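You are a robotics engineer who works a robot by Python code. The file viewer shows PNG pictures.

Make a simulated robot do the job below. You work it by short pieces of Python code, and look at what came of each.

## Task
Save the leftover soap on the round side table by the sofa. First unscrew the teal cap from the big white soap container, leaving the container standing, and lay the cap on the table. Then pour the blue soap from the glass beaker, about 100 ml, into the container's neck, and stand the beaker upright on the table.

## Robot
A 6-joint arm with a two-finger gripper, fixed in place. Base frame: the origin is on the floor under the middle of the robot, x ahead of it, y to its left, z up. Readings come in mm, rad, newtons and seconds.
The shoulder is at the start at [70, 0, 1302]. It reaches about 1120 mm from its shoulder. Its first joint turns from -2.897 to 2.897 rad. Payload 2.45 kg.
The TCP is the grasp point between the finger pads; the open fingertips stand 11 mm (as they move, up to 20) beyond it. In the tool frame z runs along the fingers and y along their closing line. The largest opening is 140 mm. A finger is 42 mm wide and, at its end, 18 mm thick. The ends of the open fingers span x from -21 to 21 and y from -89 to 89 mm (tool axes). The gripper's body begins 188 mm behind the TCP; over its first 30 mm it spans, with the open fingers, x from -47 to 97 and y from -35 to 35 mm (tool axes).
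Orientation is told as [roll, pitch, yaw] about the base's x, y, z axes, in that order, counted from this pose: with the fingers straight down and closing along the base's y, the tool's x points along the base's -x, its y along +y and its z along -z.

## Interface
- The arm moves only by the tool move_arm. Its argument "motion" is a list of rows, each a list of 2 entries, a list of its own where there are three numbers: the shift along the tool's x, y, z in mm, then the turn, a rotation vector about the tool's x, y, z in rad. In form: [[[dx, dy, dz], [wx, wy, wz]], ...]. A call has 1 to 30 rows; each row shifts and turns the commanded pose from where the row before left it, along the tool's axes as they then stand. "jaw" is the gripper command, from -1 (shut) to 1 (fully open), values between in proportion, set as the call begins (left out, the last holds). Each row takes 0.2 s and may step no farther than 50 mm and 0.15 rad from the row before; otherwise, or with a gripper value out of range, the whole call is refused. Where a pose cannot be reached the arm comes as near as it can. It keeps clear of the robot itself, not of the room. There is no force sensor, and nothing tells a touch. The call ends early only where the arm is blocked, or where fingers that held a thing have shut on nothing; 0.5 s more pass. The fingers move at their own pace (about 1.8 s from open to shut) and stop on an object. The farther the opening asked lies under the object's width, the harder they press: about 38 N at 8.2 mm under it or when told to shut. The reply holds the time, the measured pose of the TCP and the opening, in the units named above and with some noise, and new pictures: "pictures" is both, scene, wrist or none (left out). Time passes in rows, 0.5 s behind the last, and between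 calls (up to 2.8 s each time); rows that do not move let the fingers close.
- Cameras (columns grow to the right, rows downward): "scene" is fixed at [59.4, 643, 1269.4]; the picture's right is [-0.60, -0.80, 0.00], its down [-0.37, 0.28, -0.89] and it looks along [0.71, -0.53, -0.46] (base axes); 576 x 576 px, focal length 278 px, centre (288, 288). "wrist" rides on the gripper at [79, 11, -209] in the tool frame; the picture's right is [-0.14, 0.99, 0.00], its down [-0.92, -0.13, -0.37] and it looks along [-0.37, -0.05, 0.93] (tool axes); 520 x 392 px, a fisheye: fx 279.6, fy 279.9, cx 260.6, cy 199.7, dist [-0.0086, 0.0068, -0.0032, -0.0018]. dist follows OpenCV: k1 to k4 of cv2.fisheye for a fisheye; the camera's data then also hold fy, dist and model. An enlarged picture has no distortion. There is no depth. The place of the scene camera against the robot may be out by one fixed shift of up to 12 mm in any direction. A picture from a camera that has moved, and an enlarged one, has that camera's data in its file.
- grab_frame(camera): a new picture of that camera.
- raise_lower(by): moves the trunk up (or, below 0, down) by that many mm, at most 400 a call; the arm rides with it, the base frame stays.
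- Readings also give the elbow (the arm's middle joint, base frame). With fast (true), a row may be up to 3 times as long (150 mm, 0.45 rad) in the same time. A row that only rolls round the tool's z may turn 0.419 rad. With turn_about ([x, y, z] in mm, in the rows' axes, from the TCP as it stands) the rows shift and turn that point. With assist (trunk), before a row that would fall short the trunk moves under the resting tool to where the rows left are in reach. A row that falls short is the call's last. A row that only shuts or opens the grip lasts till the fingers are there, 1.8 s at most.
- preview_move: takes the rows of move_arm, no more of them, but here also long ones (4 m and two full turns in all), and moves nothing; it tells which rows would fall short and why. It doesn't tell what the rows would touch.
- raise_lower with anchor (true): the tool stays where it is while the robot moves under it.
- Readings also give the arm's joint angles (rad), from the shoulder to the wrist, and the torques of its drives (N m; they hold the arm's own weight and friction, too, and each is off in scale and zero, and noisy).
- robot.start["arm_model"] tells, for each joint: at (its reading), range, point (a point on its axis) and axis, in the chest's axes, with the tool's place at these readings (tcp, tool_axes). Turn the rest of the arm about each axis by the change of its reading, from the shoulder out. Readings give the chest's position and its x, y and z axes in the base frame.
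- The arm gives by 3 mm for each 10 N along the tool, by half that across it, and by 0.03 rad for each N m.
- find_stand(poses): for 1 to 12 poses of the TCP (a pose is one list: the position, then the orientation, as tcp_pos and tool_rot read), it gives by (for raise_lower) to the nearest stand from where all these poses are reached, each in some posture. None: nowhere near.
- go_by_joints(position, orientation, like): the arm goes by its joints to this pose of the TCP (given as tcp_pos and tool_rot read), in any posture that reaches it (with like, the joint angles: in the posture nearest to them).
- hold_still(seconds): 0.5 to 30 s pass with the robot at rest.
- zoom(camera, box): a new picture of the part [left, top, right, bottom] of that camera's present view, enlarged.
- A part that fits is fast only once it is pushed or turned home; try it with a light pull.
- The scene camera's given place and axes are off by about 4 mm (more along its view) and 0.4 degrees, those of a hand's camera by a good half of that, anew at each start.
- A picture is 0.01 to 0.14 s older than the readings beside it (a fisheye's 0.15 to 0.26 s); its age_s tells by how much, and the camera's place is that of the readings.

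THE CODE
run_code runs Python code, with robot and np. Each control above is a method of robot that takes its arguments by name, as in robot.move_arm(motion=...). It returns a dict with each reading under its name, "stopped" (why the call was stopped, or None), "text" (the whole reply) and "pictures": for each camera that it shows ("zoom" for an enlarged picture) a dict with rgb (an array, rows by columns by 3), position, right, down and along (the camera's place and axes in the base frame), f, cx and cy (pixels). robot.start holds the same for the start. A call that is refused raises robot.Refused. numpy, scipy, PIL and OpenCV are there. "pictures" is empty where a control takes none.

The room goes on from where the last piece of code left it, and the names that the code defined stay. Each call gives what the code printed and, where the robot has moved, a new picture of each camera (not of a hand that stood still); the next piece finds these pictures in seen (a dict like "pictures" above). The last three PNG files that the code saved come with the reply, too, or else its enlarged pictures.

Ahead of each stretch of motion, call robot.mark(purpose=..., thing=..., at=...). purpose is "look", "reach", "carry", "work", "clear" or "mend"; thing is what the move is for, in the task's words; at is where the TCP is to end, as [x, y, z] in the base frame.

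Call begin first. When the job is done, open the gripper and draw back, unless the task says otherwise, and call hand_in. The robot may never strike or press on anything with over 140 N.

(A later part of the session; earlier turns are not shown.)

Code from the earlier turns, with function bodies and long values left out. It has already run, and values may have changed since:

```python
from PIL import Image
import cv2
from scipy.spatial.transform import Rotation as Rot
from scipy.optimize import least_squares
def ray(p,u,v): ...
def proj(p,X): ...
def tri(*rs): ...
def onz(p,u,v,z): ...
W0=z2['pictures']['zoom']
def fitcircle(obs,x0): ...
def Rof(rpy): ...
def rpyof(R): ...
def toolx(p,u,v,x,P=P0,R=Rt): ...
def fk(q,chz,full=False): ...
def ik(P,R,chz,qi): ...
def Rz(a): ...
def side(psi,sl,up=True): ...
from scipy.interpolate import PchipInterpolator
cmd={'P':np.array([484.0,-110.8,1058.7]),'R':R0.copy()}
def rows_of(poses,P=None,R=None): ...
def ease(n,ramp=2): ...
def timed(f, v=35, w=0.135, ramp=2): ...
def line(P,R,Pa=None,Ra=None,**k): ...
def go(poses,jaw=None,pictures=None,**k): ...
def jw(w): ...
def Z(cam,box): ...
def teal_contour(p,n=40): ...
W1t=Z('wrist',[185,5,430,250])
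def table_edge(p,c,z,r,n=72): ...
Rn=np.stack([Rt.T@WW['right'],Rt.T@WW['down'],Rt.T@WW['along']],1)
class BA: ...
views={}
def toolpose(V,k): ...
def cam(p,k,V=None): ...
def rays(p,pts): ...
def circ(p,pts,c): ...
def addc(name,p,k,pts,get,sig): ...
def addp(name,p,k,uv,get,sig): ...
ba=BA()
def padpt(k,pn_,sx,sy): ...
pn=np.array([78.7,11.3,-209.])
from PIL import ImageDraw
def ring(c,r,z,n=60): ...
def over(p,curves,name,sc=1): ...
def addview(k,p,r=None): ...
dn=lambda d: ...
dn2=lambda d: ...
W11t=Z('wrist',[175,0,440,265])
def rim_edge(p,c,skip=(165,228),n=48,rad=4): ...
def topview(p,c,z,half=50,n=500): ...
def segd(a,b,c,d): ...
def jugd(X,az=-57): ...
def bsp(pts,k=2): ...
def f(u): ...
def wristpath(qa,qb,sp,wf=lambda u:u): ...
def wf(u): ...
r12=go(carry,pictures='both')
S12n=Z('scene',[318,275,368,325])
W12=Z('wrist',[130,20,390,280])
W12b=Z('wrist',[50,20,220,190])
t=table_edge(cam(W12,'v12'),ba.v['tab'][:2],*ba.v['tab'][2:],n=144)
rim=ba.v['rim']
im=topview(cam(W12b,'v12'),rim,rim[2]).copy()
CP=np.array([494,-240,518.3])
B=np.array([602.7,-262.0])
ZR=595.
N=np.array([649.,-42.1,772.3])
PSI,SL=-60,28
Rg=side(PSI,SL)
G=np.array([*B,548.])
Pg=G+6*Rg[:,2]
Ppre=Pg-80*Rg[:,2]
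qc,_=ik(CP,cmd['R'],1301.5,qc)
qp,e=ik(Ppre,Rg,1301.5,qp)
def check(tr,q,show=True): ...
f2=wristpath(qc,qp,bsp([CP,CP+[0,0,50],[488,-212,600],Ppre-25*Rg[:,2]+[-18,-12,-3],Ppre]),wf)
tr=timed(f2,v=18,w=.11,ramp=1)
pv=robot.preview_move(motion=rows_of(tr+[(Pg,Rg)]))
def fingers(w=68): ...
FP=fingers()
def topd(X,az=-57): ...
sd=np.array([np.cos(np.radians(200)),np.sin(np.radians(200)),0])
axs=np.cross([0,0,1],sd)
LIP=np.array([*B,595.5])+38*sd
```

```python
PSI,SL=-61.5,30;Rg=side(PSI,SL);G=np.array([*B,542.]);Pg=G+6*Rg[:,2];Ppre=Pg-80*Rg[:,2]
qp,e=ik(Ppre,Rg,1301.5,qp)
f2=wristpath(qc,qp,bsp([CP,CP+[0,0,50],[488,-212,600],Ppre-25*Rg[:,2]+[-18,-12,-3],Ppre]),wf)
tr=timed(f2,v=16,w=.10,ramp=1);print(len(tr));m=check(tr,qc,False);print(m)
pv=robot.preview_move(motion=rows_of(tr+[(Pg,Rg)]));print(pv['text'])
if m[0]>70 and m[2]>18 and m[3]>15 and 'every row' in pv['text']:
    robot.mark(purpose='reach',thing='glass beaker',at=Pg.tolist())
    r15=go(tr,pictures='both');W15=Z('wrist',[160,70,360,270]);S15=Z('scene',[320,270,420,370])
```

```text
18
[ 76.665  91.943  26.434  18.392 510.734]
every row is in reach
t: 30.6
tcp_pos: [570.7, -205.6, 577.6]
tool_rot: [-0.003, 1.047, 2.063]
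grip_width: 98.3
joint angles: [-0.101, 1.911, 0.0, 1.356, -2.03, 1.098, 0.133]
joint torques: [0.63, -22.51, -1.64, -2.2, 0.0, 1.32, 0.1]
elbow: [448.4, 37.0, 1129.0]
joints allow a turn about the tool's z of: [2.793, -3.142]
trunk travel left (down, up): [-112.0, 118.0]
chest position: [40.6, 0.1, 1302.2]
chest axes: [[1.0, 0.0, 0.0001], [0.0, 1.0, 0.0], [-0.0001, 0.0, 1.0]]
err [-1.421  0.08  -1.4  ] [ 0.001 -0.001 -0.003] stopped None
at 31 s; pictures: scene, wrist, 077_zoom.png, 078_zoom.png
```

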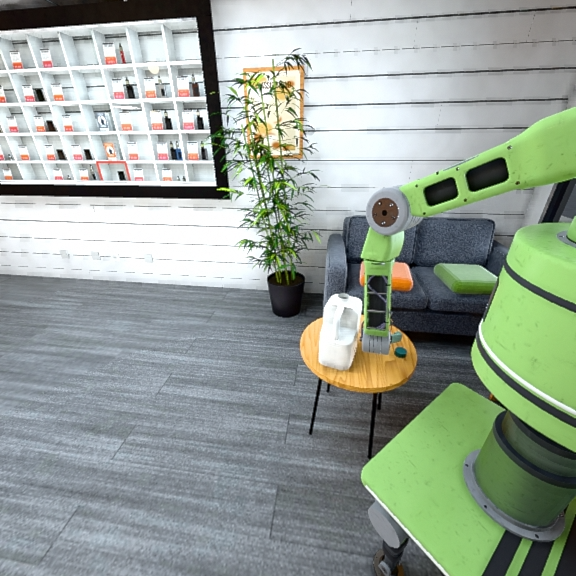

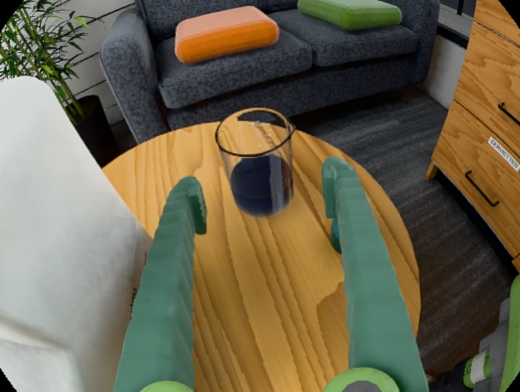

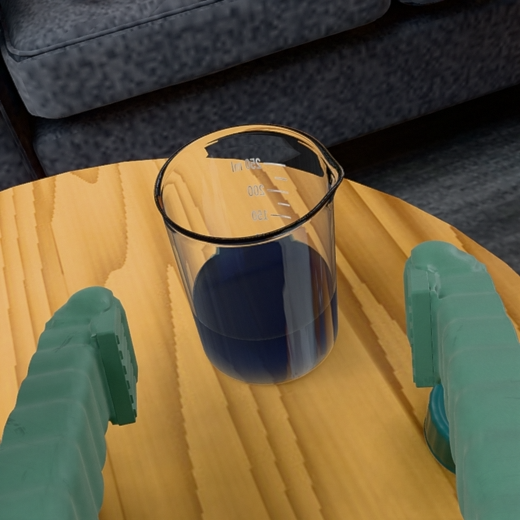

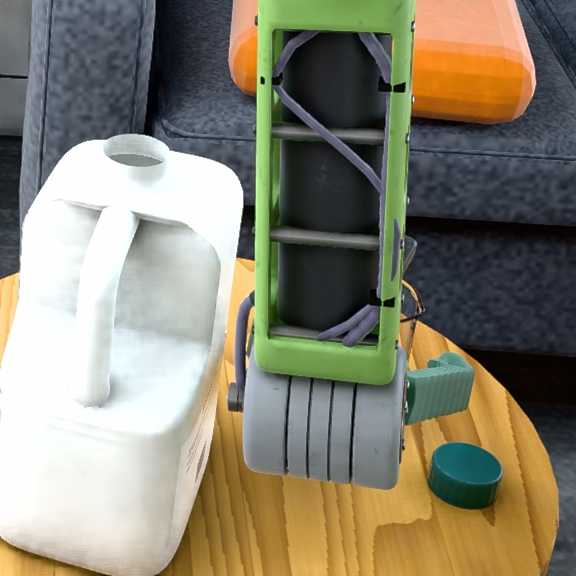

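```python
addview('v15',W15,r15)
rim15=[(158,195),(166,165),(195,141),(235,129),(275,129),(310,142),(172,226),(205,238),(245,241),(280,233)]
addc('rim',W15,'v15',rim15,lambda V:V['rim'],.8);addc('bas',W15,'v15',[(212,362),(232,377),(265,384),(300,376),(327,355)],lambda V:np.r_[V['rim'][:2],V['bas']],1.2)
addp('sp',W15,'v15',(342,174),lambda V:V['sp'],2.5);addp('sp',W12b,'v12',(428,366),lambda V:V['sp'],4)
t=table_edge(cam(W15,'v15'),ba.v['tab'][:2],*ba.v['tab'][2:],n=144);print(len(t));addc('tab',W15,'v15',t,lambda V:V['tab'],2)
over(cam(W15,'v15'),[ring(rim,rim[3],rim[2]),ring(rim,33.5,504),LIP[None]],'a.png')
ba.solve();rim=ba.v['rim'];d=ba.v['sp']-rim[:3];print('spout az',np.degrees(np.arctan2(d[1],d[0]))%360,np.hypot(*d[:2]),d[2])
```

```text
24
sc [ 4.62 -0.88 -2.35  7.33 -2.77 -1.98] +- [2.8  2.5  2.81 2.03 1.9  3.18]
wc [-0.95 -1.97  1.46 -1.29  0.9  -2.35] +- [0.59 0.42 0.97 1.11 1.11 1.93]
v0 [ 0.13 -0.    0.44  0.11  0.07  0.15] +- [0.5  0.52 0.58 1.32 1.32 1.34]
v1 [ 0.03 -0.5   0.04 -0.86 -1.04  0.58] +- [0.45 0.47 0.48 1.27 1.31 1.39]
cap [649.85 -41.65 785.84  23.16] +- [0.51 0.5  0.95 0.18]
tab [ 645.11 -149.68  499.68  239.73] +- [0.53 0.59 1.   0.47]
rim [ 602.95 -261.84  593.79   34.35] +- [0.49 0.52 0.78 0.13]
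sp [ 566.23 -273.08  595.4 ] +- [0.72 0.88 1.26]
bas [502.71  34.28] +- [1.26 0.51]
hx [15.7] +- [0.39]
pad0 [ 62.53 -27.88] +- [0.56 1.25]
pad1 [ 37.51 -23.53] +- [0.38 1.14]
v9 [ 0.  0. -0. -0. -0.  0.] +- [0.6 0.6 0.6 1.5 1.5 1.5]
v11 [-0.08  0.62 -0.86  1.14 -0.15 -0.33] +- [0.49 0.55 0.58 1.38 1.3  1.39]
v12 [ 0.05  0.2   0.37 -0.16 -0.24  0.04] +- [0.45 0.49 0.55 1.47 1.46 1.47]
v15 [-0.17 -0.28 -0.09  0.43  0.67 -0.04] +- [0.48 0.56 0.56 1.42 1.42 1.48]
{'capS': 0.4, 'capv0': 0.52, 'capv1': 0.23, 'tabS': 0.57, 'tabv0': 0.17, 'tabv1': 0.14, 'rimS': 0.66, 'rimv0': 0.31, 'rimv1': 0.36, 'basS': 0.27, 'basv0': 0.19, 'basv1': 0.2, 'spS': 0.61, 'spv0': 0.28, 'spv1': 0.73, 'paS': 0.18, 'pbS': 1.12, 'pcS': 0.46, 'pdS': 0.53, 'peS': 0.56, 'pfS': 0.12, 'pgv0': 0.18, 'phv0': 0.21, 'piv1': 0.21, 'pjv1': 0.56, 'rimv11': 0.45, 'tabv11': 0.19, 'rimv12': 0.59, 'tabv12': 0.27, 'rimv15': 0.88, 'basv15': 0.27, 'spv15': 0.19, 'spv12': 0.39, 'tabv15': 1.79}
spout az 197.01088663594783 38.39776441293416 1.615867053130387
at 31 s; pictures: a.png
```

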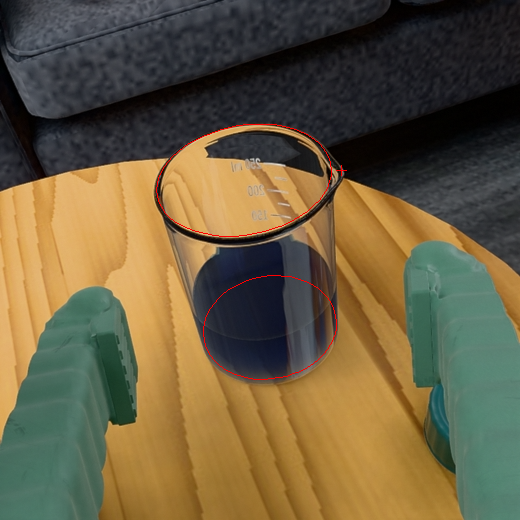

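```python
Pg=Pg+[0.9,0.2,0.3]
r16=go(line(Pg,Rg,v=20,ramp=2),pictures='wrist');W16=Z('wrist',[170,80,350,260])
if np.linalg.norm(np.array(r16['tcp_pos'])-Pg)<4:
    r17=go([(Pg,Rg)],jaw=jw(57),pictures='both');W17=Z('wrist',[170,80,350,260])
```

```text
t: 32.5
tcp_pos: [604.5, -268.0, 537.3]
tool_rot: [-0.001, 1.045, 2.067]
grip_width: 98.3
joint angles: [0.058, 2.028, 0.0, 1.091, -2.115, 1.033, -0.021]
joint torques: [-0.23, -24.1, -1.61, -4.12, -0.19, 1.39, 0.07]
elbow: [422.9, -23.9, 1083.3]
joints allow a turn about the tool's z of: [2.967, -2.967]
trunk travel left (down, up): [-112.0, 118.0]
chest position: [40.7, 0.1, 1302.2]
chest axes: [[1.0, 0.0, 0.0], [0.0, 1.0, 0.0], [0.0, 0.0, 1.0]]
err [-1.579 -1.634 -2.   ] [ 0.002  0.001 -0.   ] stopped None
t: 33.6
tcp_pos: [604.6, -267.6, 537.6]
tool_rot: [-0.001, 1.045, 2.067]
grip_width: 76.0
joint angles: [0.058, 2.028, 0.0, 1.093, -2.115, 1.035, -0.019]
joint torques: [-0.16, -23.74, -1.9, -4.71, -0.32, 1.31, 0.1]
elbow: [424.1, -19.7, 1080.1]
joints allow a turn about the tool's z of: [2.967, -2.967]
trunk travel left (down, up): [-112.0, 118.0]
chest position: [40.7, 0.1, 1302.2]
chest axes: [[1.0, 0.0, 0.0], [0.0, 1.0, 0.0], [0.0, 0.0, 1.0]]
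err [-1.479 -1.234 -1.7  ] [ 0.002  0.001 -0.   ] stopped None
at 34 s; pictures: scene, wrist, 081_zoom.png, 083_zoom.png
```

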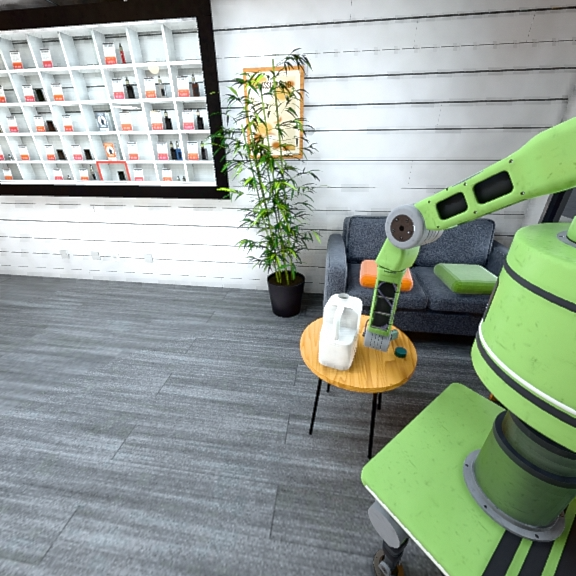

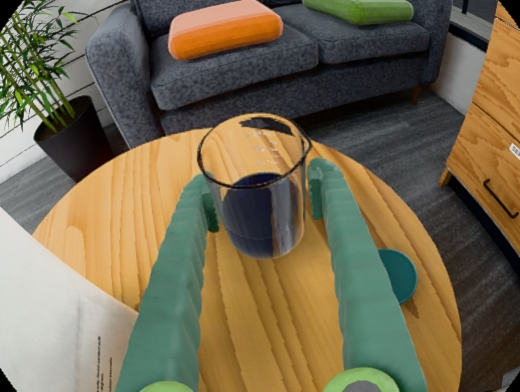

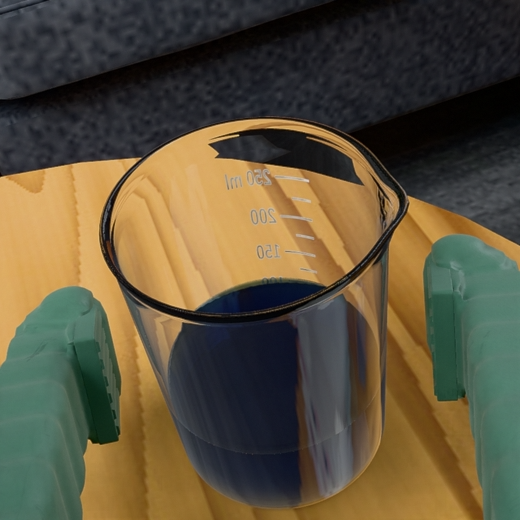

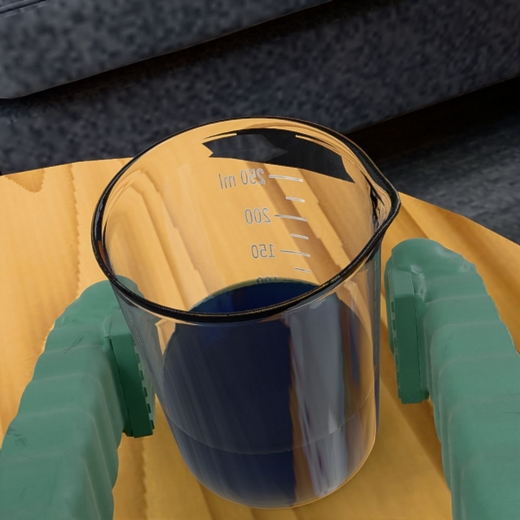

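```python
W17=Z('wrist',[170,80,350,260])
def toolcam(p):
    q=dict(p);V=ba.v;M=Rot.from_rotvec(V['wc'][3:]*1e-3).as_matrix()@Rn;q['position']=pn+V['wc'][:3];q['right'],q['down'],q['along']=M.T;return q
addview('v17',W17,r17);P17,R17=views['v17'];print(P17)
c17=cam(W17,'v17')
rim17=[(97,232),(103,203),(125,172),(160,143),(205,124),(255,118),(305,124),(345,142),(107,270),(135,299),(175,314),(220,318),(265,312),(305,298)]
e=rim_edge(c17,rim+[1,.5,0,0],skip=(160,235));print(len(e))
pts=np.vstack([rim17,e]) if len(e) else np.array(rim17)
o=least_squares(lambda x:circ(c17,pts,[*x,34.35]),rim[:3],loss='soft_l1',f_scale=.4);print(o.x,np.round(o.fun,1))
rc=o.x;tip=onz(c17,396,200,rc[2]+1);d=tip-rc;print(tip,np.degrees(np.arctan2(d[1],d[0]))%360,np.hypot(*d[:2]))
over(c17,[ring(rc,34.35,rc[2]),ring(rc,34.3,503)],'a.png',2)
im=topview(c17,rc,rc[2]).copy()
for a in (190,200,210):cv2.line(im,(250,250),(int(250+240*np.cos(np.radians(a))),int(250-240*np.sin(np.radians(a)))),(255,0,0),1)
Image.fromarray(im).save('b.png')
print(R17.T@(rc-P17),R17.T@(np.array([*rc[:2],541])-P17))
```

```text
[ 605.014 -266.864  538.226]
19
[ 602.619 -260.463  596.788] [-0.5 -0.3 -0.4  0.6  1.1  0.4 -0.2 -0.8 -0.1  0.5  0.4  0.2 -0.  -0.3
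  0.2 -0.2 -0.9 -0.9 -0.8 -0.6 -0.3 -0.1  0.2  0.3  0.4  0.4  0.6 -0.2
 -0.2 -0.5  1.   0.7  0.7]
[ 567.732 -271.948  597.788] 198.22278049530433 36.72872603250595
[ 47.208  -0.924 -35.31 ] [-1.007 -0.935 -7.247]
at 34 s; pictures: a.png, b.png
```

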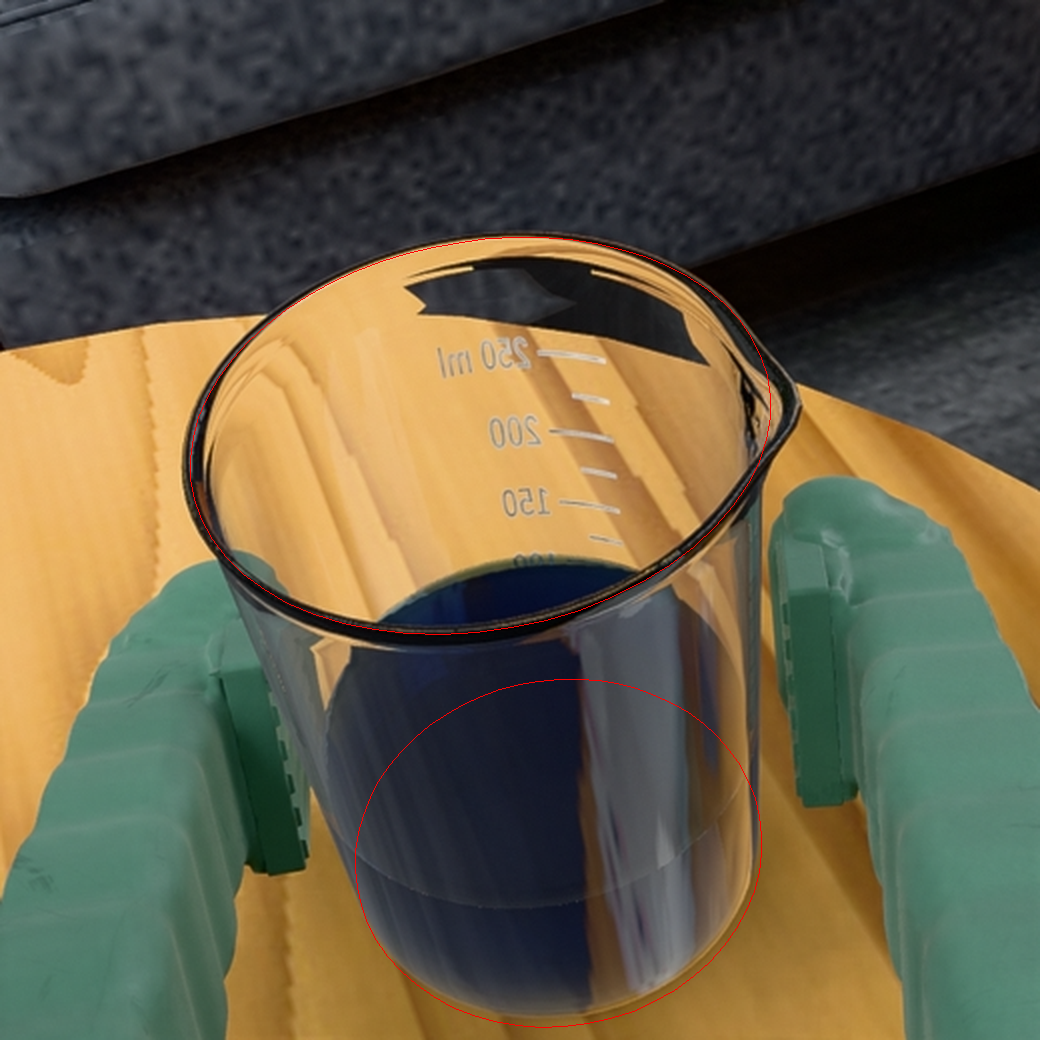

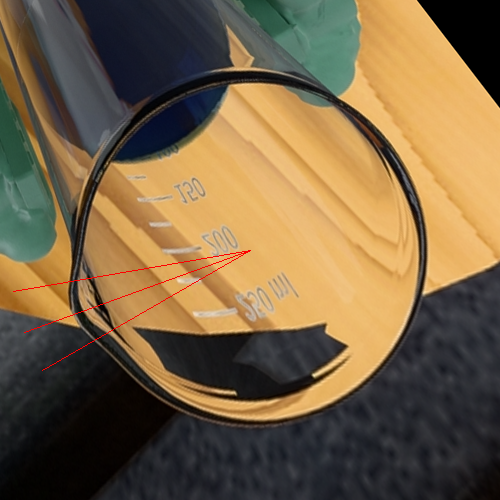

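```python
o=least_squares(lambda x:circ(c17,pts,[x[0],x[1],595.0,x[2]]),[603,-261,34.4],loss='soft_l1',f_scale=.4);rc=np.r_[o.x[:2],595.0];print(o.x)
tip=onz(c17,396,200,595.8);d=tip-rc;print(tip,np.degrees(np.arctan2(d[1],d[0]))%360,np.hypot(*d[:2]))
lipT=R17.T@(tip-P17);rcT=R17.T@(rc-P17);print(lipT,rcT)
AZ=198.5;sd0=np.array([np.cos(np.radians(AZ)),np.sin(np.radians(AZ)),0]);ax0=np.cross([0,0,1],sd0)
FP=fingers(76)
BP=np.vstack([(ring(rc,35.5,z,24)-P17)@R17 for z in np.linspace(500,596,13)]+[lipT[None]])
DY=np.radians(6);sd=Rz(DY)@sd0;sn=np.cross([0,0,1],sd)
def Rp(th,dy=DY): return Rz(dy)@Rot.from_rotvec(ax0*np.radians(th)).as_matrix()@Rg
def pour(th,h,back,lat=0,off=np.zeros(3)):
    R=Rp(th);return N+[0,0,h]-back*sd+lat*sn-R@lipT+off,R
Pp,Rp50=pour(50,42,7);print(Pp)
sp_=bsp([Pg,Pg+[0,0,60],Pg+[4,-4,230],[640,-220,850],[700,-90,850],Pp])
def f(u):
    w=np.clip((u-.42)/.58,0,1);w=w*w*(3-2*w);return sp_(u),Rp(50*w,DY*w)
lift=timed(f,v=27,w=.095,ramp=3);print(len(lift))
def check2(ps,q):
    for P,R in ps:
        q,e=ik(P,R,1301.5,q)
        print(np.round(P),round(np.degrees(np.arccos((R@Rg.T)[2,2]-1e-12))),np.round(q,2),round(e,1),'axis',round(jugd(P-np.linspace(180,320,15)[:,None]*R[:,2])),'cam',round(jugd(P+R@[85,11,-209])),'fing',round(topd(P+FP@R.T)),'beak',round(topd(P+BP@R.T)))
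    return q
q=check2(lift,np.array(r17['joint angles']))
TH=[50,55,62,70,80,90,100,112];HH=[42,35,30,24,17,14,14,17]
pp=[pour(t,h,7) for t,h in zip(TH,HH)];check2(pp,q)
print(robot.preview_move(motion=rows_of(lift[1::2]+pp))['text'])
```

```text
[ 603.772 -262.229   34.875]
[ 568.399 -274.15   595.8  ] 198.62488901113306 37.32814215006556
[ 44.224  35.689 -38.459] [ 46.72   -1.1   -32.594]
[719.168 -15.428 805.734]
25
[ 606. -266.  546.] 0 [ 0.06  2.01  0.    1.12 -2.12  1.04 -0.01] 0.0 axis 76 cam 96 fing 45 beak 81
[ 606. -266.  559.] 0 [ 0.06  1.97  0.    1.18 -2.13  1.05  0.01] 0.0 axis 76 cam 96 fing 45 beak 81
[ 606. -267.  578.] 0 [ 0.06  1.91  0.    1.26 -2.14  1.07  0.03] 0.0 axis 76 cam 96 fing 45 beak 81
[ 607. -267.  604.] 0 [ 0.06  1.85  0.    1.36 -2.16  1.08  0.06] 0.0 axis 76 cam 101 fing 45 beak 82
[ 607. -267.  630.] 0 [ 0.06  1.78  0.    1.45 -2.17  1.09  0.08] 0.0 axis 79 cam 112 fing 45 beak 82
[ 607. -268.  656.] 0 [ 0.06  1.71  0.    1.53 -2.18  1.1   0.1 ] 0.0 axis 82 cam 128 fing 44 beak 82
[ 608. -268.  682.] 0 [ 0.06  1.65  0.    1.61 -2.18  1.11  0.11] 0.0 axis 86 cam 146 fing 44 beak 83
[ 609. -268.  708.] 0 [ 0.06  1.59  0.    1.68 -2.19  1.12  0.12] 0.0 axis 96 cam 166 fing 44 beak 82
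[ 611. -267.  734.] 0 [ 0.06  1.53  0.    1.74 -2.18  1.12  0.12] 0.0 axis 109 cam 187 fing 47 beak 80
[ 614. -263.  760.] 0 [ 0.05  1.46  0.    1.8  -2.17  1.11  0.11] 0.0 axis 126 cam 208 fing 58 beak 76
[ 618. -257.  785.] 0 [ 0.03  1.4   0.    1.84 -2.15  1.1   0.11] 0.0 axis 143 cam 228 fing 71 beak 70
[ 624. -246.  808.] 2 [ 0.01  1.35  0.    1.89 -2.16  1.11  0.14] 0.0 axis 159 cam 247 fing 86 beak 69
[ 633. -232.  826.] 7 [-0.01  1.32  0.    1.93 -2.19  1.14  0.25] 0.0 axis 171 cam 260 fing 94 beak 71
[ 641. -216.  837.] 12 [-0.03  1.31  0.    1.96 -2.23  1.18  0.36] 0.0 axis 176 cam 266 fing 90 beak 74
[ 649. -200.  844.] 18 [-0.06  1.32  0.    1.97 -2.26  1.22  0.46] 0.0 axis 177 cam 266 fing 93 beak 67
[ 657. -183.  848.] 23 [-0.08  1.33  0.    1.98 -2.28  1.26  0.56] 0.0 axis 174 cam 261 fing 93 beak 64
[ 666. -164.  850.] 28 [-0.12  1.35  0.    1.97 -2.29  1.3   0.66] 0.0 axis 169 cam 253 fing 81 beak 57
[ 676. -142.  850.] 33 [-0.16  1.38  0.    1.94 -2.28  1.34  0.75] 0.0 axis 161 cam 240 fing 65 beak 47
[ 685. -119.  847.] 38 [-0.2   1.41  0.    1.9  -2.27  1.38  0.83] 0.0 axis 151 cam 224 fing 41 beak 43
[695. -95. 841.] 43 [-0.25  1.45  0.    1.85 -2.25  1.4   0.9 ] 0.0 axis 139 cam 205 fing 33 beak 35
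[703. -72. 833.] 46 [-0.29  1.49  0.    1.8  -2.22  1.42  0.94] 0.0 axis 127 cam 186 fing 18 beak 30
[710. -49. 824.] 49 [-0.34  1.53  0.    1.73 -2.18  1.42  0.96] 0.0 axis 118 cam 169 fing 5 beak 28
[715. -32. 815.] 50 [-0.37  1.56  0.    1.68 -2.15  1.41  0.95] 0.0 axis 112 cam 159 fing 4 beak 26
[718. -21. 809.] 50 [-0.39  1.57  0.    1.64 -2.13  1.4   0.94] 0.0 axis 110 cam 154 fing 4 beak 26
[719. -15. 806.] 50 [-0.4   1.58  0.    1.63 -2.12  1.4   0.94] 0.0 axis 109 cam 152 fing 4 beak 25
[719. -15. 806.] 50 [-0.4   1.58  0.    1.63 -2.12  1.4   0.94] 0.0 axis 109 cam 152 fing 4 beak 25
[720. -15. 805.] 55 [-0.4   1.62  0.    1.6  -2.13  1.44  1.02] 0.0 axis 102 cam 138 fing 3 beak 22
[719. -15. 808.] 62 [-0.4   1.65  0.    1.57 -2.14  1.51  1.13] 0.0 axis 96 cam 123 fing 3 beak 22
[718. -16. 811.] 70 [-0.4   1.7   0.    1.52 -2.15  1.58  1.25] 0.0 axis 88 cam 106 fing 2 beak 20
[715. -17. 816.] 80 [-0.4   1.76  0.    1.45 -2.14  1.67  1.39] 0.0 axis 80 cam 87 fing 6 beak 16
[710. -20. 823.] 90 [-0.4   1.82  0.    1.38 -2.12  1.75  1.53] 0.0 axis 75 cam 73 fing 8 beak 14
[703. -23. 833.] 100 [-0.4   1.87  0.    1.3  -2.09  1.82  1.66] 0.0 axis 72 cam 63 fing 11 beak 14
[693. -27. 845.] 112 [-0.4   1.91  0.    1.21 -2.05  1.9   1.81] 0.0 axis 69 cam 57 fing 11 beak 17
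every row is in reach
at 34 s; pictures: scene, wrist
```

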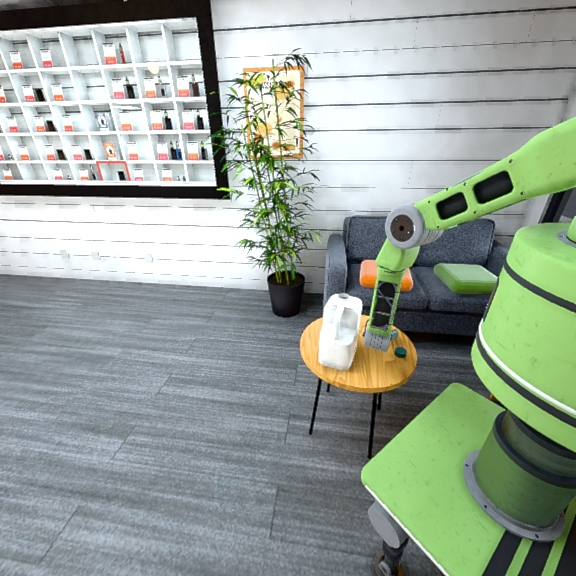

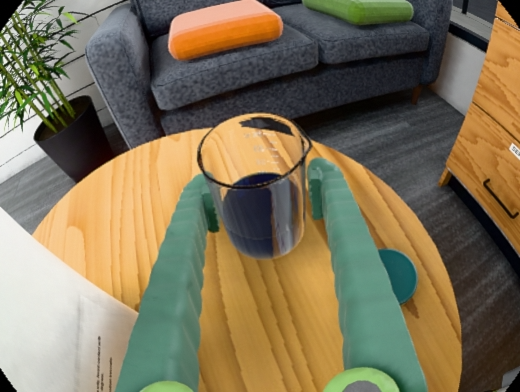

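```python
Pp,_=pour(45,62,9)
sp_=bsp([Pg,Pg+[0,0,60],Pg+[4,-4,230],[640,-220,858],[708,-60,862],Pp])
def f(u):
    w=np.clip((u-.42)/.58,0,1);w=w*w*(3-2*w);return sp_(u),Rp(45*w,DY*w)
lift=timed(f,v=25,w=.085,ramp=3);print(len(lift),min(topd(P+FP@R.T) for P,R in lift))
robot.mark(purpose='carry',thing='glass beaker',at=Pp.tolist())
r18=go(lift,pictures='both')
```

```text
26 16.23492868567098
t: 39.2
tcp_pos: [719.3, -14.4, 820.2]
tool_rot: [-1.221, 0.742, 1.168]
grip_width: 75.4
joint angles: [-0.403, 1.51, 0.0, 1.686, -2.105, 1.342, 0.846]
joint torques: [-0.01, -27.55, -1.64, -3.77, 0.02, 1.95, 0.03]
elbow: [453.3, 163.8, 1285.5]
joints allow a turn about the tool's z of: [2.094, -3.84]
trunk travel left (down, up): [-112.0, 118.0]
chest position: [40.8, 0.1, 1302.2]
chest axes: [[1.0, 0.0, -0.0001], [0.0, 1.0, 0.0], [0.0001, 0.0, 1.0]]
err [-0.773  0.615  0.352] [0.    0.007 0.005] stopped None
at 39 s; pictures: scene, wrist
```

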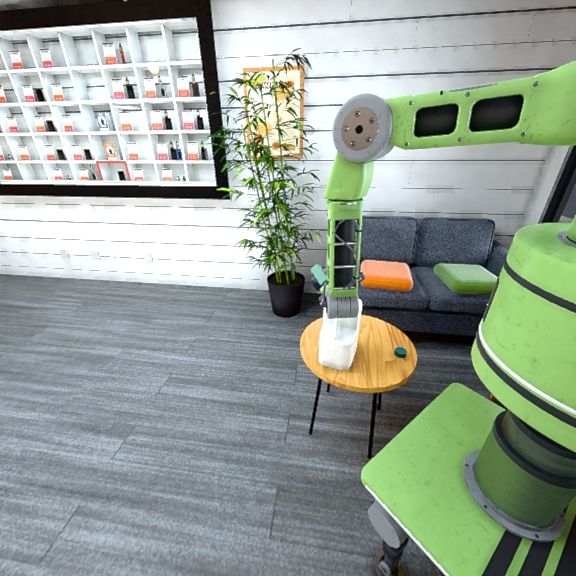

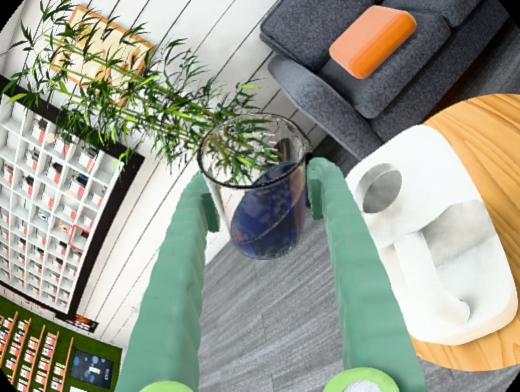

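```python
W18=Z('wrist',[190,40,410,260]);addview('v18',W18,r18);P18,R18=views['v18'];c18=cam(W18,'v18')
lip=P18+R18@lipT;print(P18-cmd['P'],lip-N)
over(c18,[ring(N,20.3,N[2]),lip[None],np.array([lip,[*lip[:2],N[2]]]),P18+(ring(rc,34.9,595)-P17)@R17@R18.T],'a.png',2)
S18=Z('scene',[295,240,395,340]);Image.fromarray(S18['rgb']).save('b.png')
```

```text
[-0.707 -0.952  0.109] [ 7.689  2.541 62.607]
at 39 s; pictures: a.png, b.png
```

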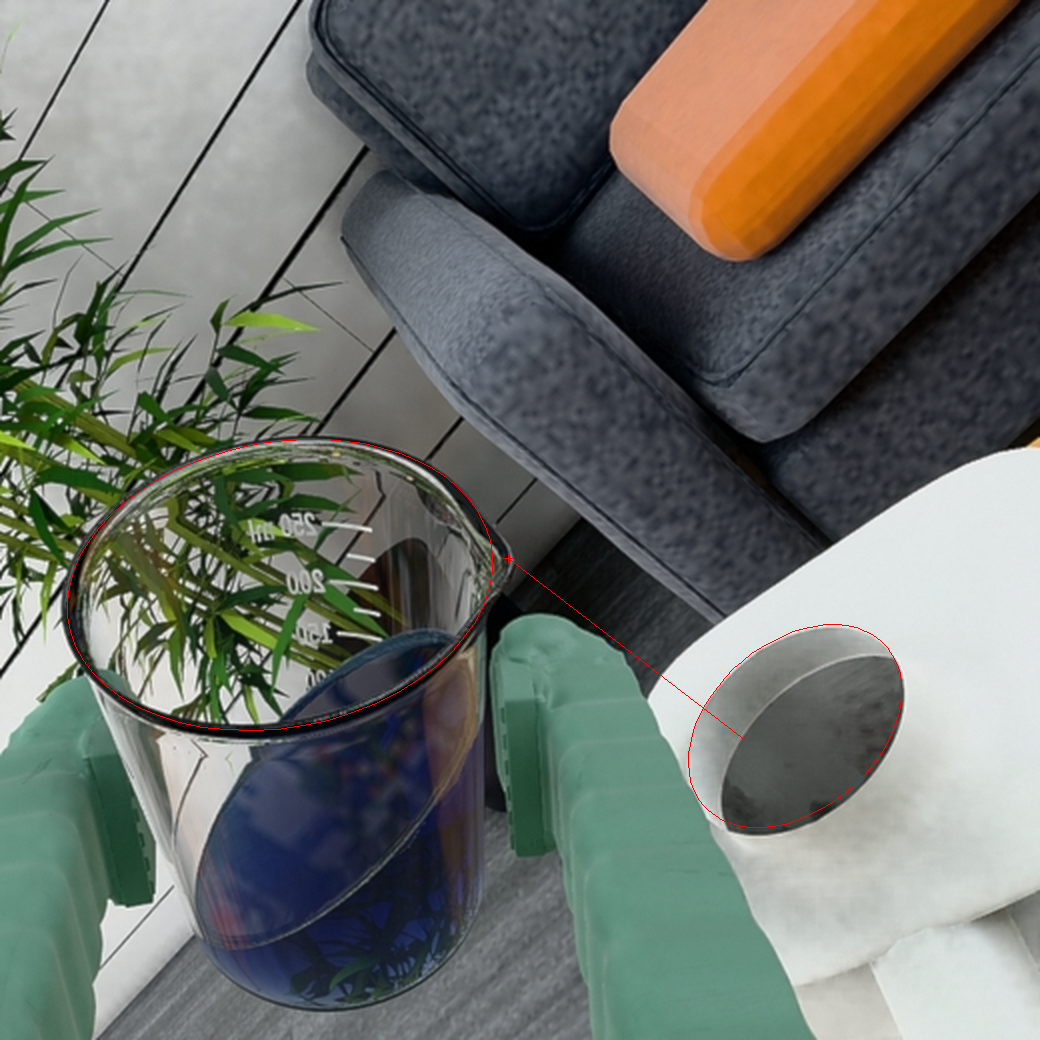

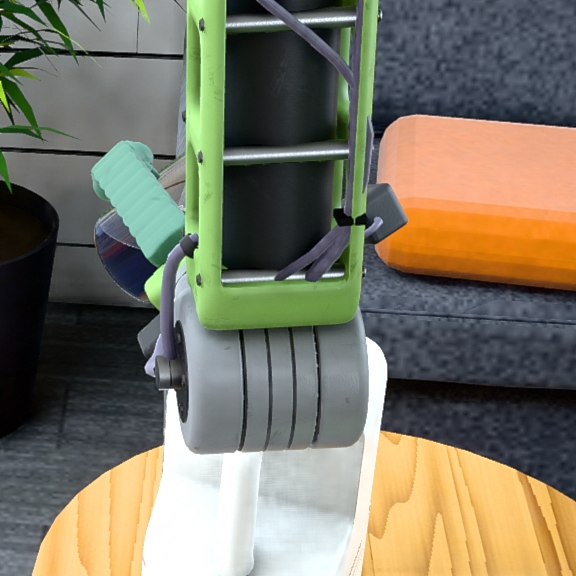

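```python
im=Image.fromarray(W18['rgb']).resize((1040,1040));d=ImageDraw.Draw(im)
for u,v in proj(c18,P18+FP[FP[:,2]>-90]@R18.T)*2:d.point((u,v),fill='red')
im.save('a.png')
g=np.linspace(-32.5,32.5,400)
def vol(th,H): return float(np.trapezoid(2*np.sqrt(np.clip(32.5**2-g*g,0,None))*np.clip(H-(32.5-g)*np.tan(np.radians(th)),0,None),g)/1000)
for th in (50,54,58,62,66,70,75,80,85):print(th,round(vol(th,92)),round(vol(th,92-4.5*np.tan(np.radians(th)))))
TH=[45,50,55,62,70,80,90,100,112];hf=PchipInterpolator(TH,[62,48,39.5,33.5,28,20,16,15,18]);bf=PchipInterpolator(TH,[9,8.5,8,8,8,8,7,5,4])
check2([pour(t,hf(t),bf(t)) for t in range(45,113,4)],np.array(r18['joint angles']))
```

```text
50 177 159
54 157 136
58 134 112
62 110 89
66 88 67
70 67 48
75 44 27
80 24 11
85 9 1
[720. -15. 820.] 45 [-0.4   1.52  0.    1.68 -2.1   1.35  0.85] 0.0 axis 127 cam 178 fing 16 beak 37
[720. -15. 813.] 49 [-0.4   1.56  0.    1.65 -2.11  1.39  0.92] 0.0 axis 116 cam 161 fing 12 beak 32
[721. -15. 810.] 53 [-0.4   1.59  0.    1.62 -2.13  1.42  0.99] 0.0 axis 108 cam 147 fing 8 beak 28
[721. -15. 810.] 57 [-0.4   1.62  0.    1.6  -2.14  1.46  1.05] 0.0 axis 103 cam 137 fing 7 beak 26
[720. -15. 811.] 61 [-0.4   1.64  0.    1.58 -2.14  1.5   1.11] 0.0 axis 99 cam 128 fing 7 beak 26
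[720. -15. 813.] 65 [-0.4   1.66  0.    1.56 -2.14  1.54  1.18] 0.0 axis 96 cam 120 fing 6 beak 25
[719. -15. 815.] 69 [-0.4   1.69  0.    1.53 -2.15  1.58  1.24] 0.0 axis 92 cam 111 fing 6 beak 24
[718. -16. 816.] 73 [-0.4   1.71  0.    1.51 -2.14  1.61  1.29] 0.0 axis 89 cam 103 fing 5 beak 23
[717. -16. 818.] 77 [-0.4   1.74  0.    1.48 -2.14  1.65  1.35] 0.0 axis 85 cam 94 fing 6 beak 21
[715. -17. 819.] 81 [-0.4   1.76  0.    1.45 -2.14  1.68  1.41] 0.0 axis 81 cam 87 fing 7 beak 19
[713. -18. 822.] 85 [-0.4   1.79  0.    1.42 -2.13  1.71  1.46] 0.0 axis 79 cam 80 fing 8 beak 18
[710. -19. 825.] 89 [-0.4   1.81  0.    1.39 -2.12  1.74  1.52] 0.0 axis 77 cam 75 fing 8 beak 16
[707. -21. 828.] 93 [-0.4   1.83  0.    1.36 -2.11  1.77  1.57] 0.0 axis 75 cam 70 fing 9 beak 16
[704. -22. 831.] 97 [-0.4   1.85  0.    1.33 -2.1   1.8   1.62] 0.0 axis 73 cam 67 fing 9 beak 15
[700. -24. 835.] 101 [-0.4   1.87  0.    1.3  -2.09  1.83  1.68] 0.0 axis 72 cam 64 fing 9 beak 15
[697. -26. 839.] 105 [-0.4   1.88  0.    1.27 -2.07  1.86  1.73] 0.0 axis 71 cam 62 fing 10 beak 16
[693. -27. 843.] 109 [-0.4   1.9   0.    1.24 -2.06  1.88  1.78] 0.0 axis 71 cam 60 fing 11 beak 17
at 39 s; pictures: a.png
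```

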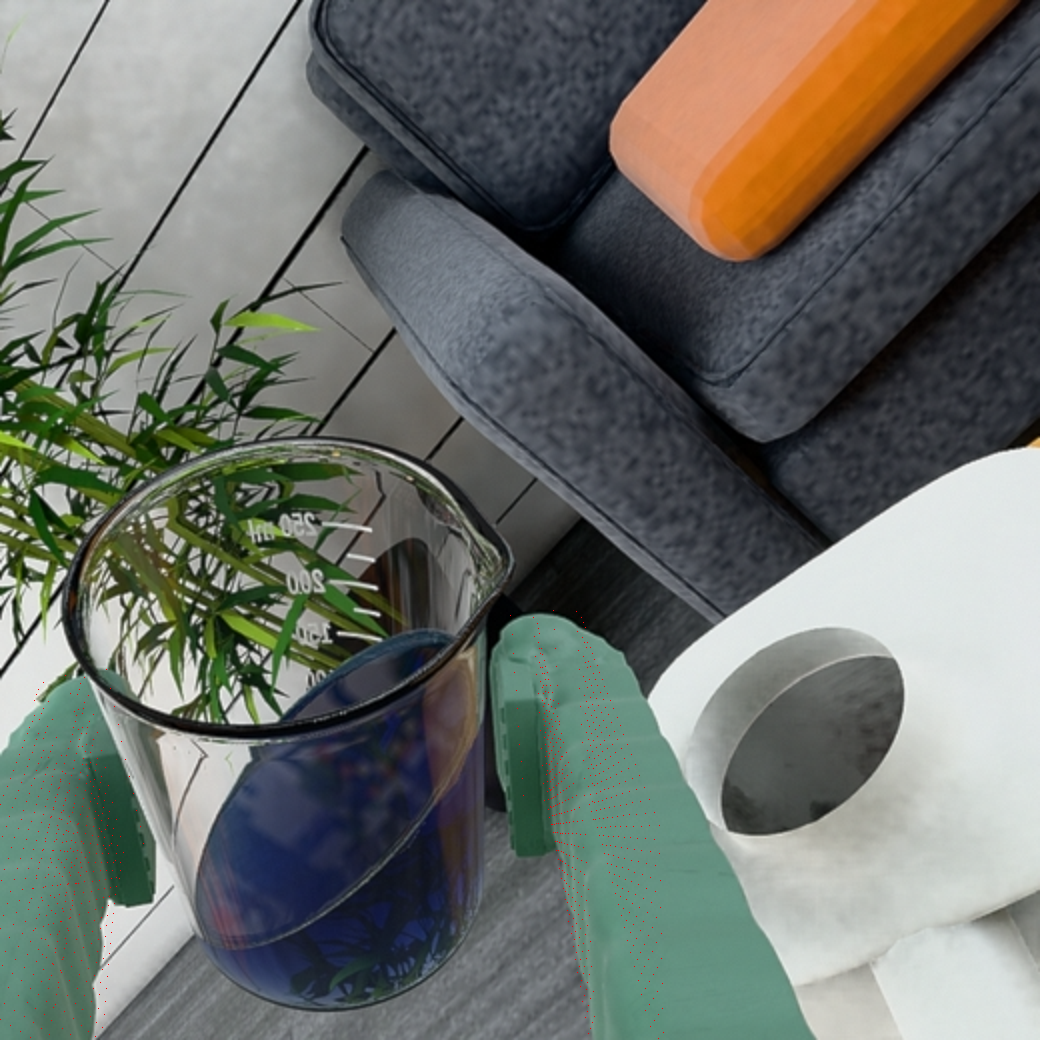

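```python
OFF=np.array([0.3,0.8,0])
def pp_(t): return pour(t,hf(t),bf(t),off=OFF)
robot.mark(purpose='work',thing='blue soap',at=pp_(110)[0].tolist())
ths=[46,47.8,50,52.3,54.5,56.4,58,59.2,60.2,61,61.8,62.5,63.2,63.9,64.6,65.3,66]
r19=go([pp_(t) for t in ths],pictures='wrist')
def look(r,k,box=[220,70,400,250]):
    W=Z('wrist',box);addview(k,W,r);P,R=views[k];c=cam(W,k);lip=P+R@lipT;print('lip-N',lip-N,(lip-N)@sd,(lip-N)@sn)
    over(c,[ring(N,20.3,N[2]),np.array([[*lip[:2],N[2]]]),N[None]],'a.png',2)
    if 'wrist' in r['pictures']:Image.fromarray(r['pictures']['wrist']['rgb']).crop(box).resize((720,720),Image.LANCZOS).save('b.png')
    return W
W19=look(r19,'v19')
```

```text
t: 42.8
tcp_pos: [721.1, -14.7, 812.7]
tool_rot: [-1.492, 0.449, 1.005]
grip_width: 75.4
joint angles: [-0.403, 1.667, 0.0, 1.553, -2.142, 1.543, 1.187]
joint torques: [0.18, -26.92, -1.74, -3.97, 0.03, 2.11, 0.04]
elbow: [444.7, 161.6, 1221.0]
joints allow a turn about the tool's z of: [1.745, -4.189]
trunk travel left (down, up): [-112.0, 118.0]
chest position: [40.7, -0.0, 1302.2]
chest axes: [[1.0, 0.0, 0.0], [0.0, 1.0, 0.0001], [0.0, -0.0001, 1.0]]
err [ 0.968 -0.375 -0.808] [ 0.     0.006 -0.002] stopped None
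lip-N [ 7.905  3.435 31.116] -8.617562156176437 0.1527428852046242
at 43 s; pictures: scene, wrist, a.png, b.png
```

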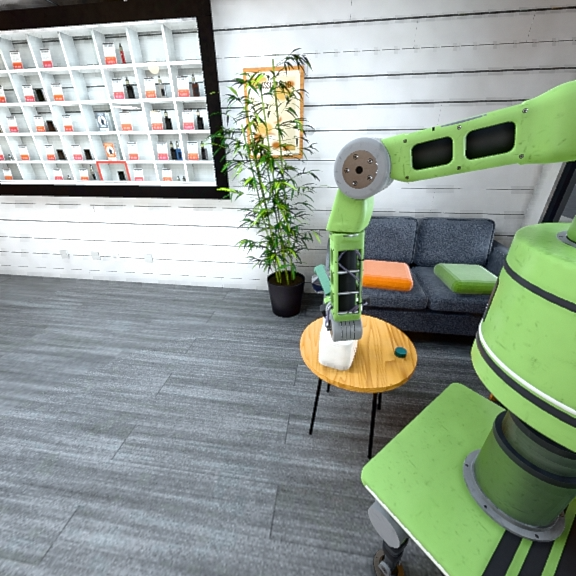

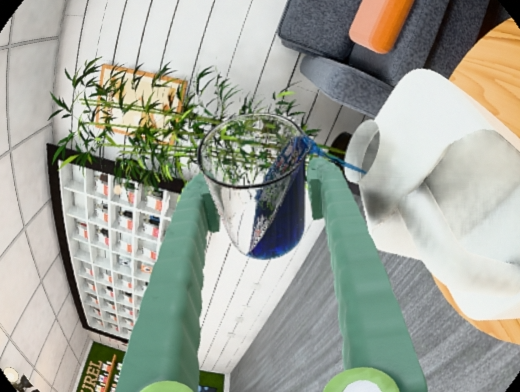

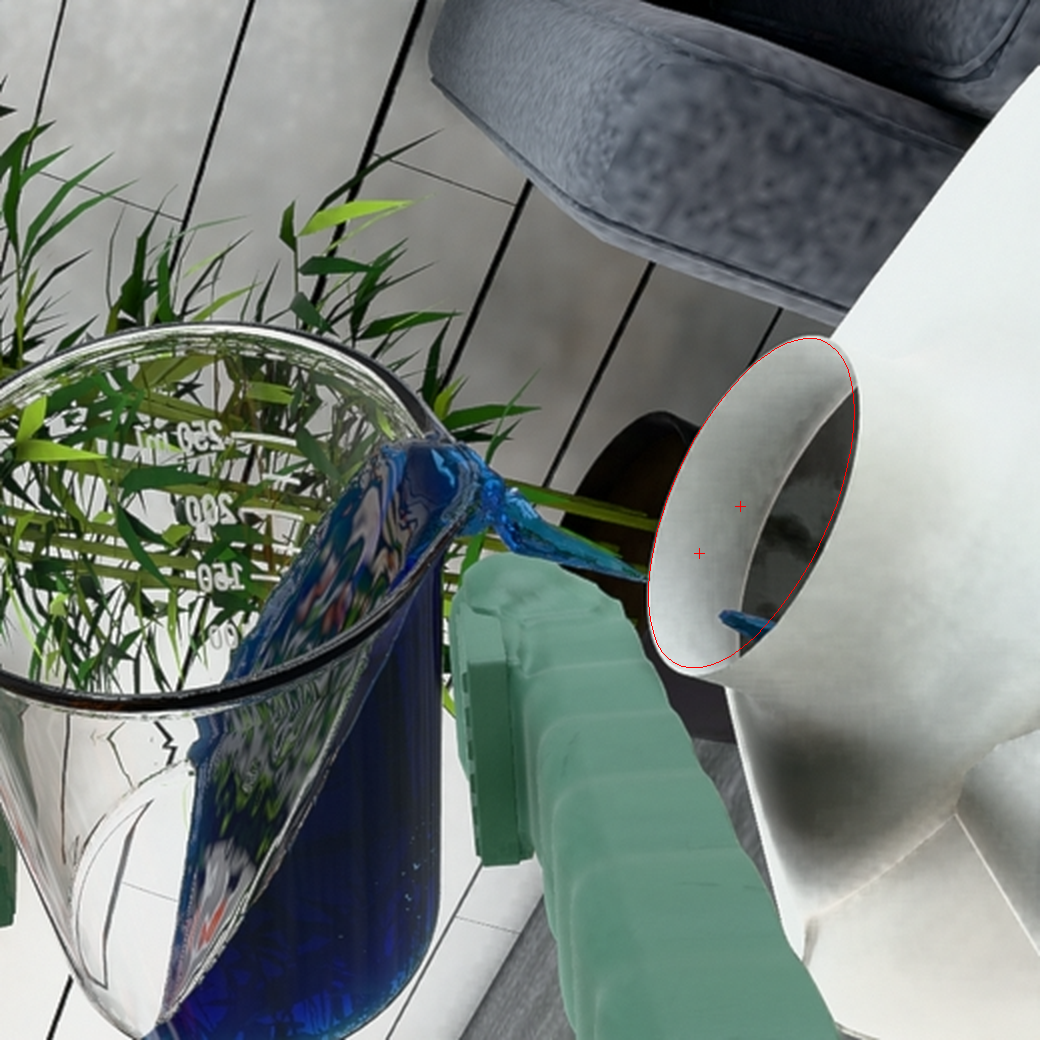

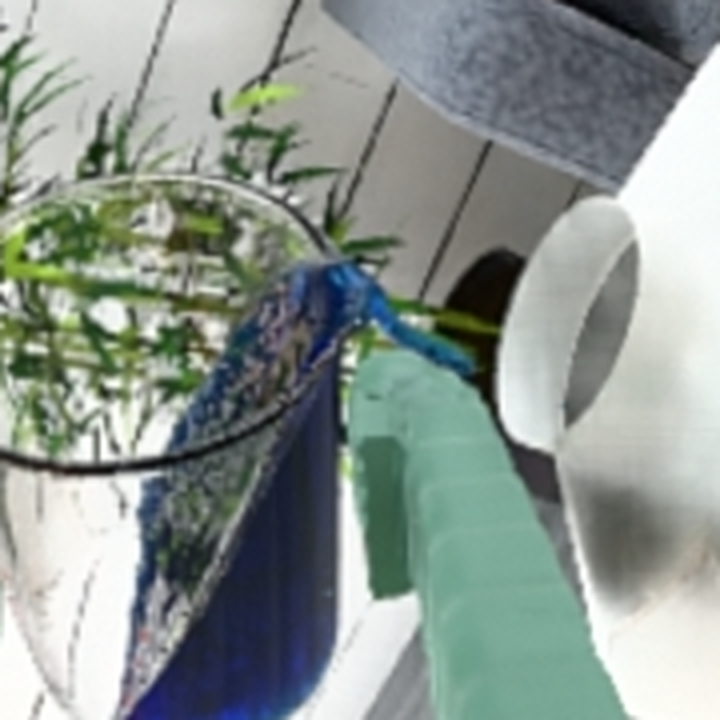

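```python
def inplane(c,uv,P):
    o,d=ray(c,*uv);X=o+d*((P-o)@sn)/(d@sn);return np.round([(X-N)@sd,(X-N)[2]],1)
c19=cam(W19,'v19');P,R=views['v19'];lip=P+R@lipT
for uv in [(245,248),(265,268),(295,278),(323,289),(362,309),(382,313)]:print(uv,inplane(c19,uv,lip))
cs=cam(seen['wrist'],'v19')
for uv in [(318,151),(330,157),(345,164),(364,172)]:print(uv,inplane(cs,uv,lip))
for back in (2,0,-2):
    print(back,[next(h for h in np.arange(8,60,.5) if topd((lambda P,R:P+FP@R.T)(*pour(t,h,back)))>=4.5) for t in (66,70,75,80,85,90,95,100,110)])
W19b=look(r19,'v19')
```

```text
(245, 248) [-10.1  28.1]
(265, 268) [-14.1  20.6]
(295, 278) [-14.3  12.1]
(323, 289) [-14.9   3.7]
(362, 309) [-17.3  -9.2]
(382, 313) [-16.5 -14.7]
(318, 151) [-12.4  24.4]
(330, 157) [-13.8  15. ]
(345, 164) [-15.2   2.9]
(364, 172) [-16.  -13.1]
2 [np.float64(32.5), np.float64(30.0), np.float64(27.5), np.float64(25.0), np.float64(22.5), np.float64(19.0), np.float64(8.0), np.float64(8.0), np.float64(10.5)]
0 [np.float64(33.5), np.float64(31.0), np.float64(28.0), np.float64(25.5), np.float64(23.5), np.float64(21.0), np.float64(18.0), np.float64(8.0), np.float64(10.5)]
-2 [np.float64(34.5), np.float64(32.0), np.float64(29.0), np.float64(26.0), np.float64(23.5), np.float64(21.5), np.float64(19.5), np.float64(17.0), np.float64(10.0)]
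lip-N [ 7.905  3.45  31.091] -8.623839299573874 0.13868486353865367
at 46 s; pictures: a.png, b.png
```

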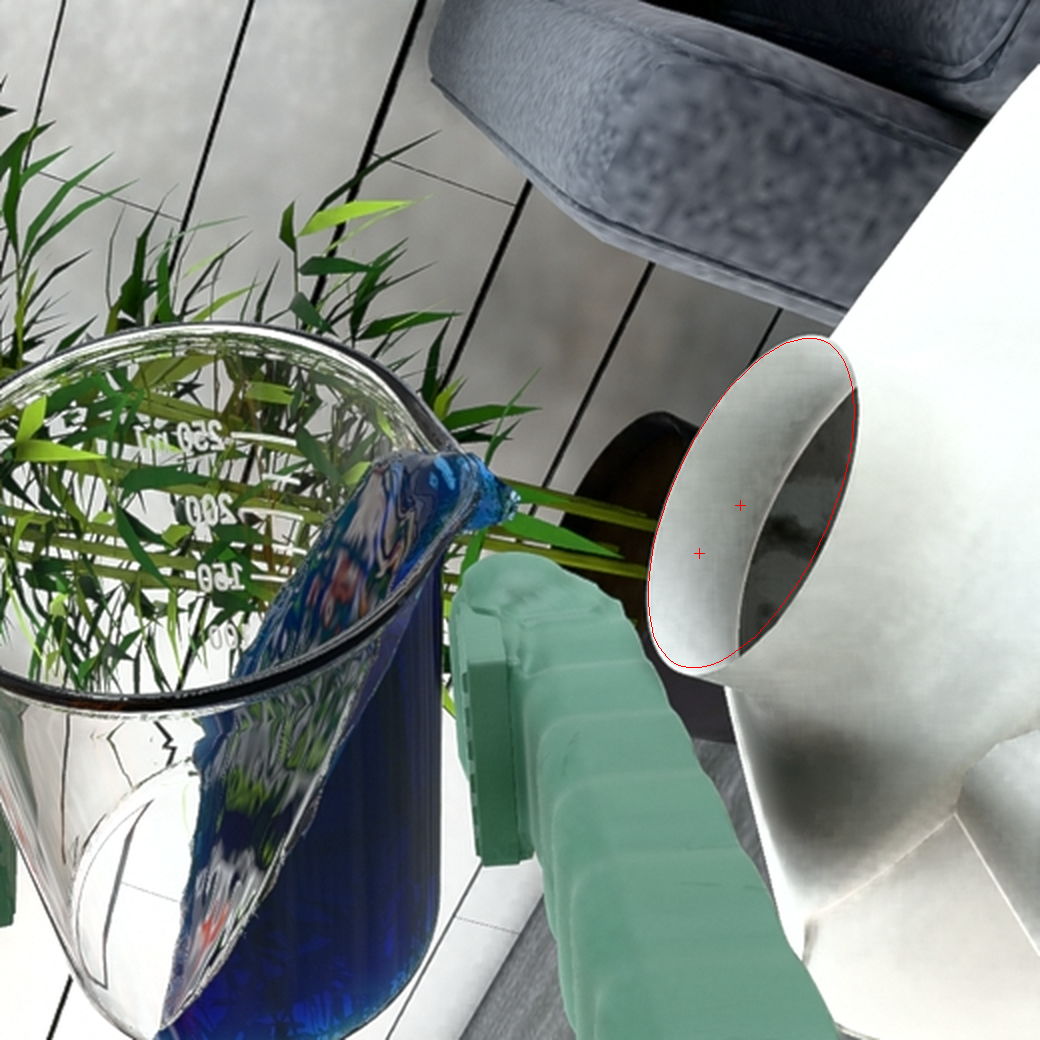

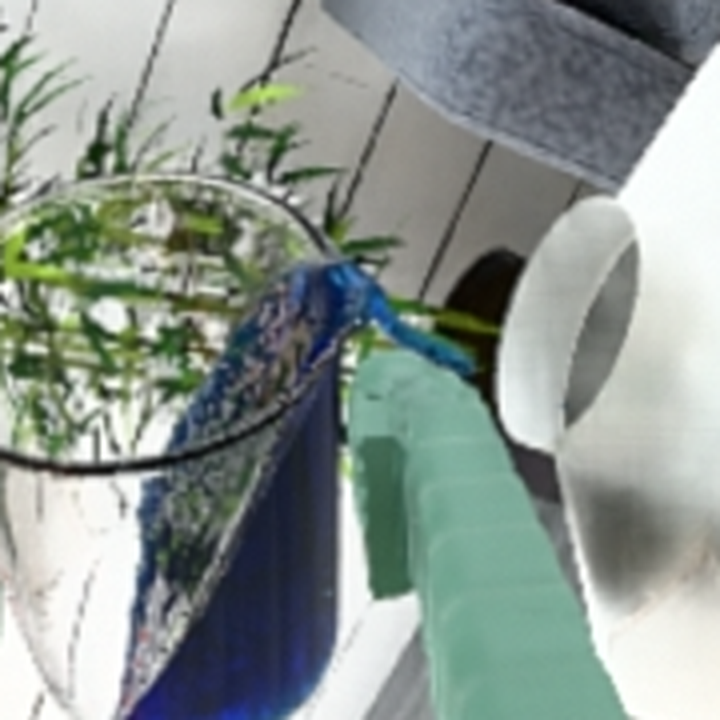

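```python
TH=[66,70,75,80,85,90,95,100,112];hf=PchipInterpolator(TH,[34,31.5,28.5,26,24,21.5,19,17,17]);bf=PchipInterpolator(TH,[0,0,0,0,0,0,0,0,0])
ps=[pour(66.2,33,5.5,off=OFF),pour(66.6,34,2,off=OFF)]+[pp_(t) for t in np.arange(67.3,76.2,0.8)]
r20=go(ps,pictures='wrist');W20=look(r20,'v20')
```

```text
t: 49.0
tcp_pos: [710.4, -18.4, 821.5]
tool_rot: [-1.6, 0.301, 0.962]
grip_width: 75.4
joint angles: [-0.405, 1.724, 0.0, 1.511, -2.133, 1.649, 1.349]
joint torques: [0.28, -27.18, -1.73, -3.49, 0.11, 1.9, 0.01]
elbow: [442.7, 158.4, 1196.3]
joints allow a turn about the tool's z of: [1.571, -4.363]
trunk travel left (down, up): [-112.0, 118.0]
chest position: [40.9, 0.2, 1302.1]
chest axes: [[1.0, 0.0, -0.0002], [0.0, 1.0, -0.0001], [0.0002, 0.0001, 1.0]]
err [ 0.174  0.44  -0.894] [-0.005  0.001 -0.006] stopped None
lip-N [-0.308  0.092 27.548] 0.2424412254622671 -0.21141843216519185
at 49 s; pictures: scene, wrist, a.png, b.png
```

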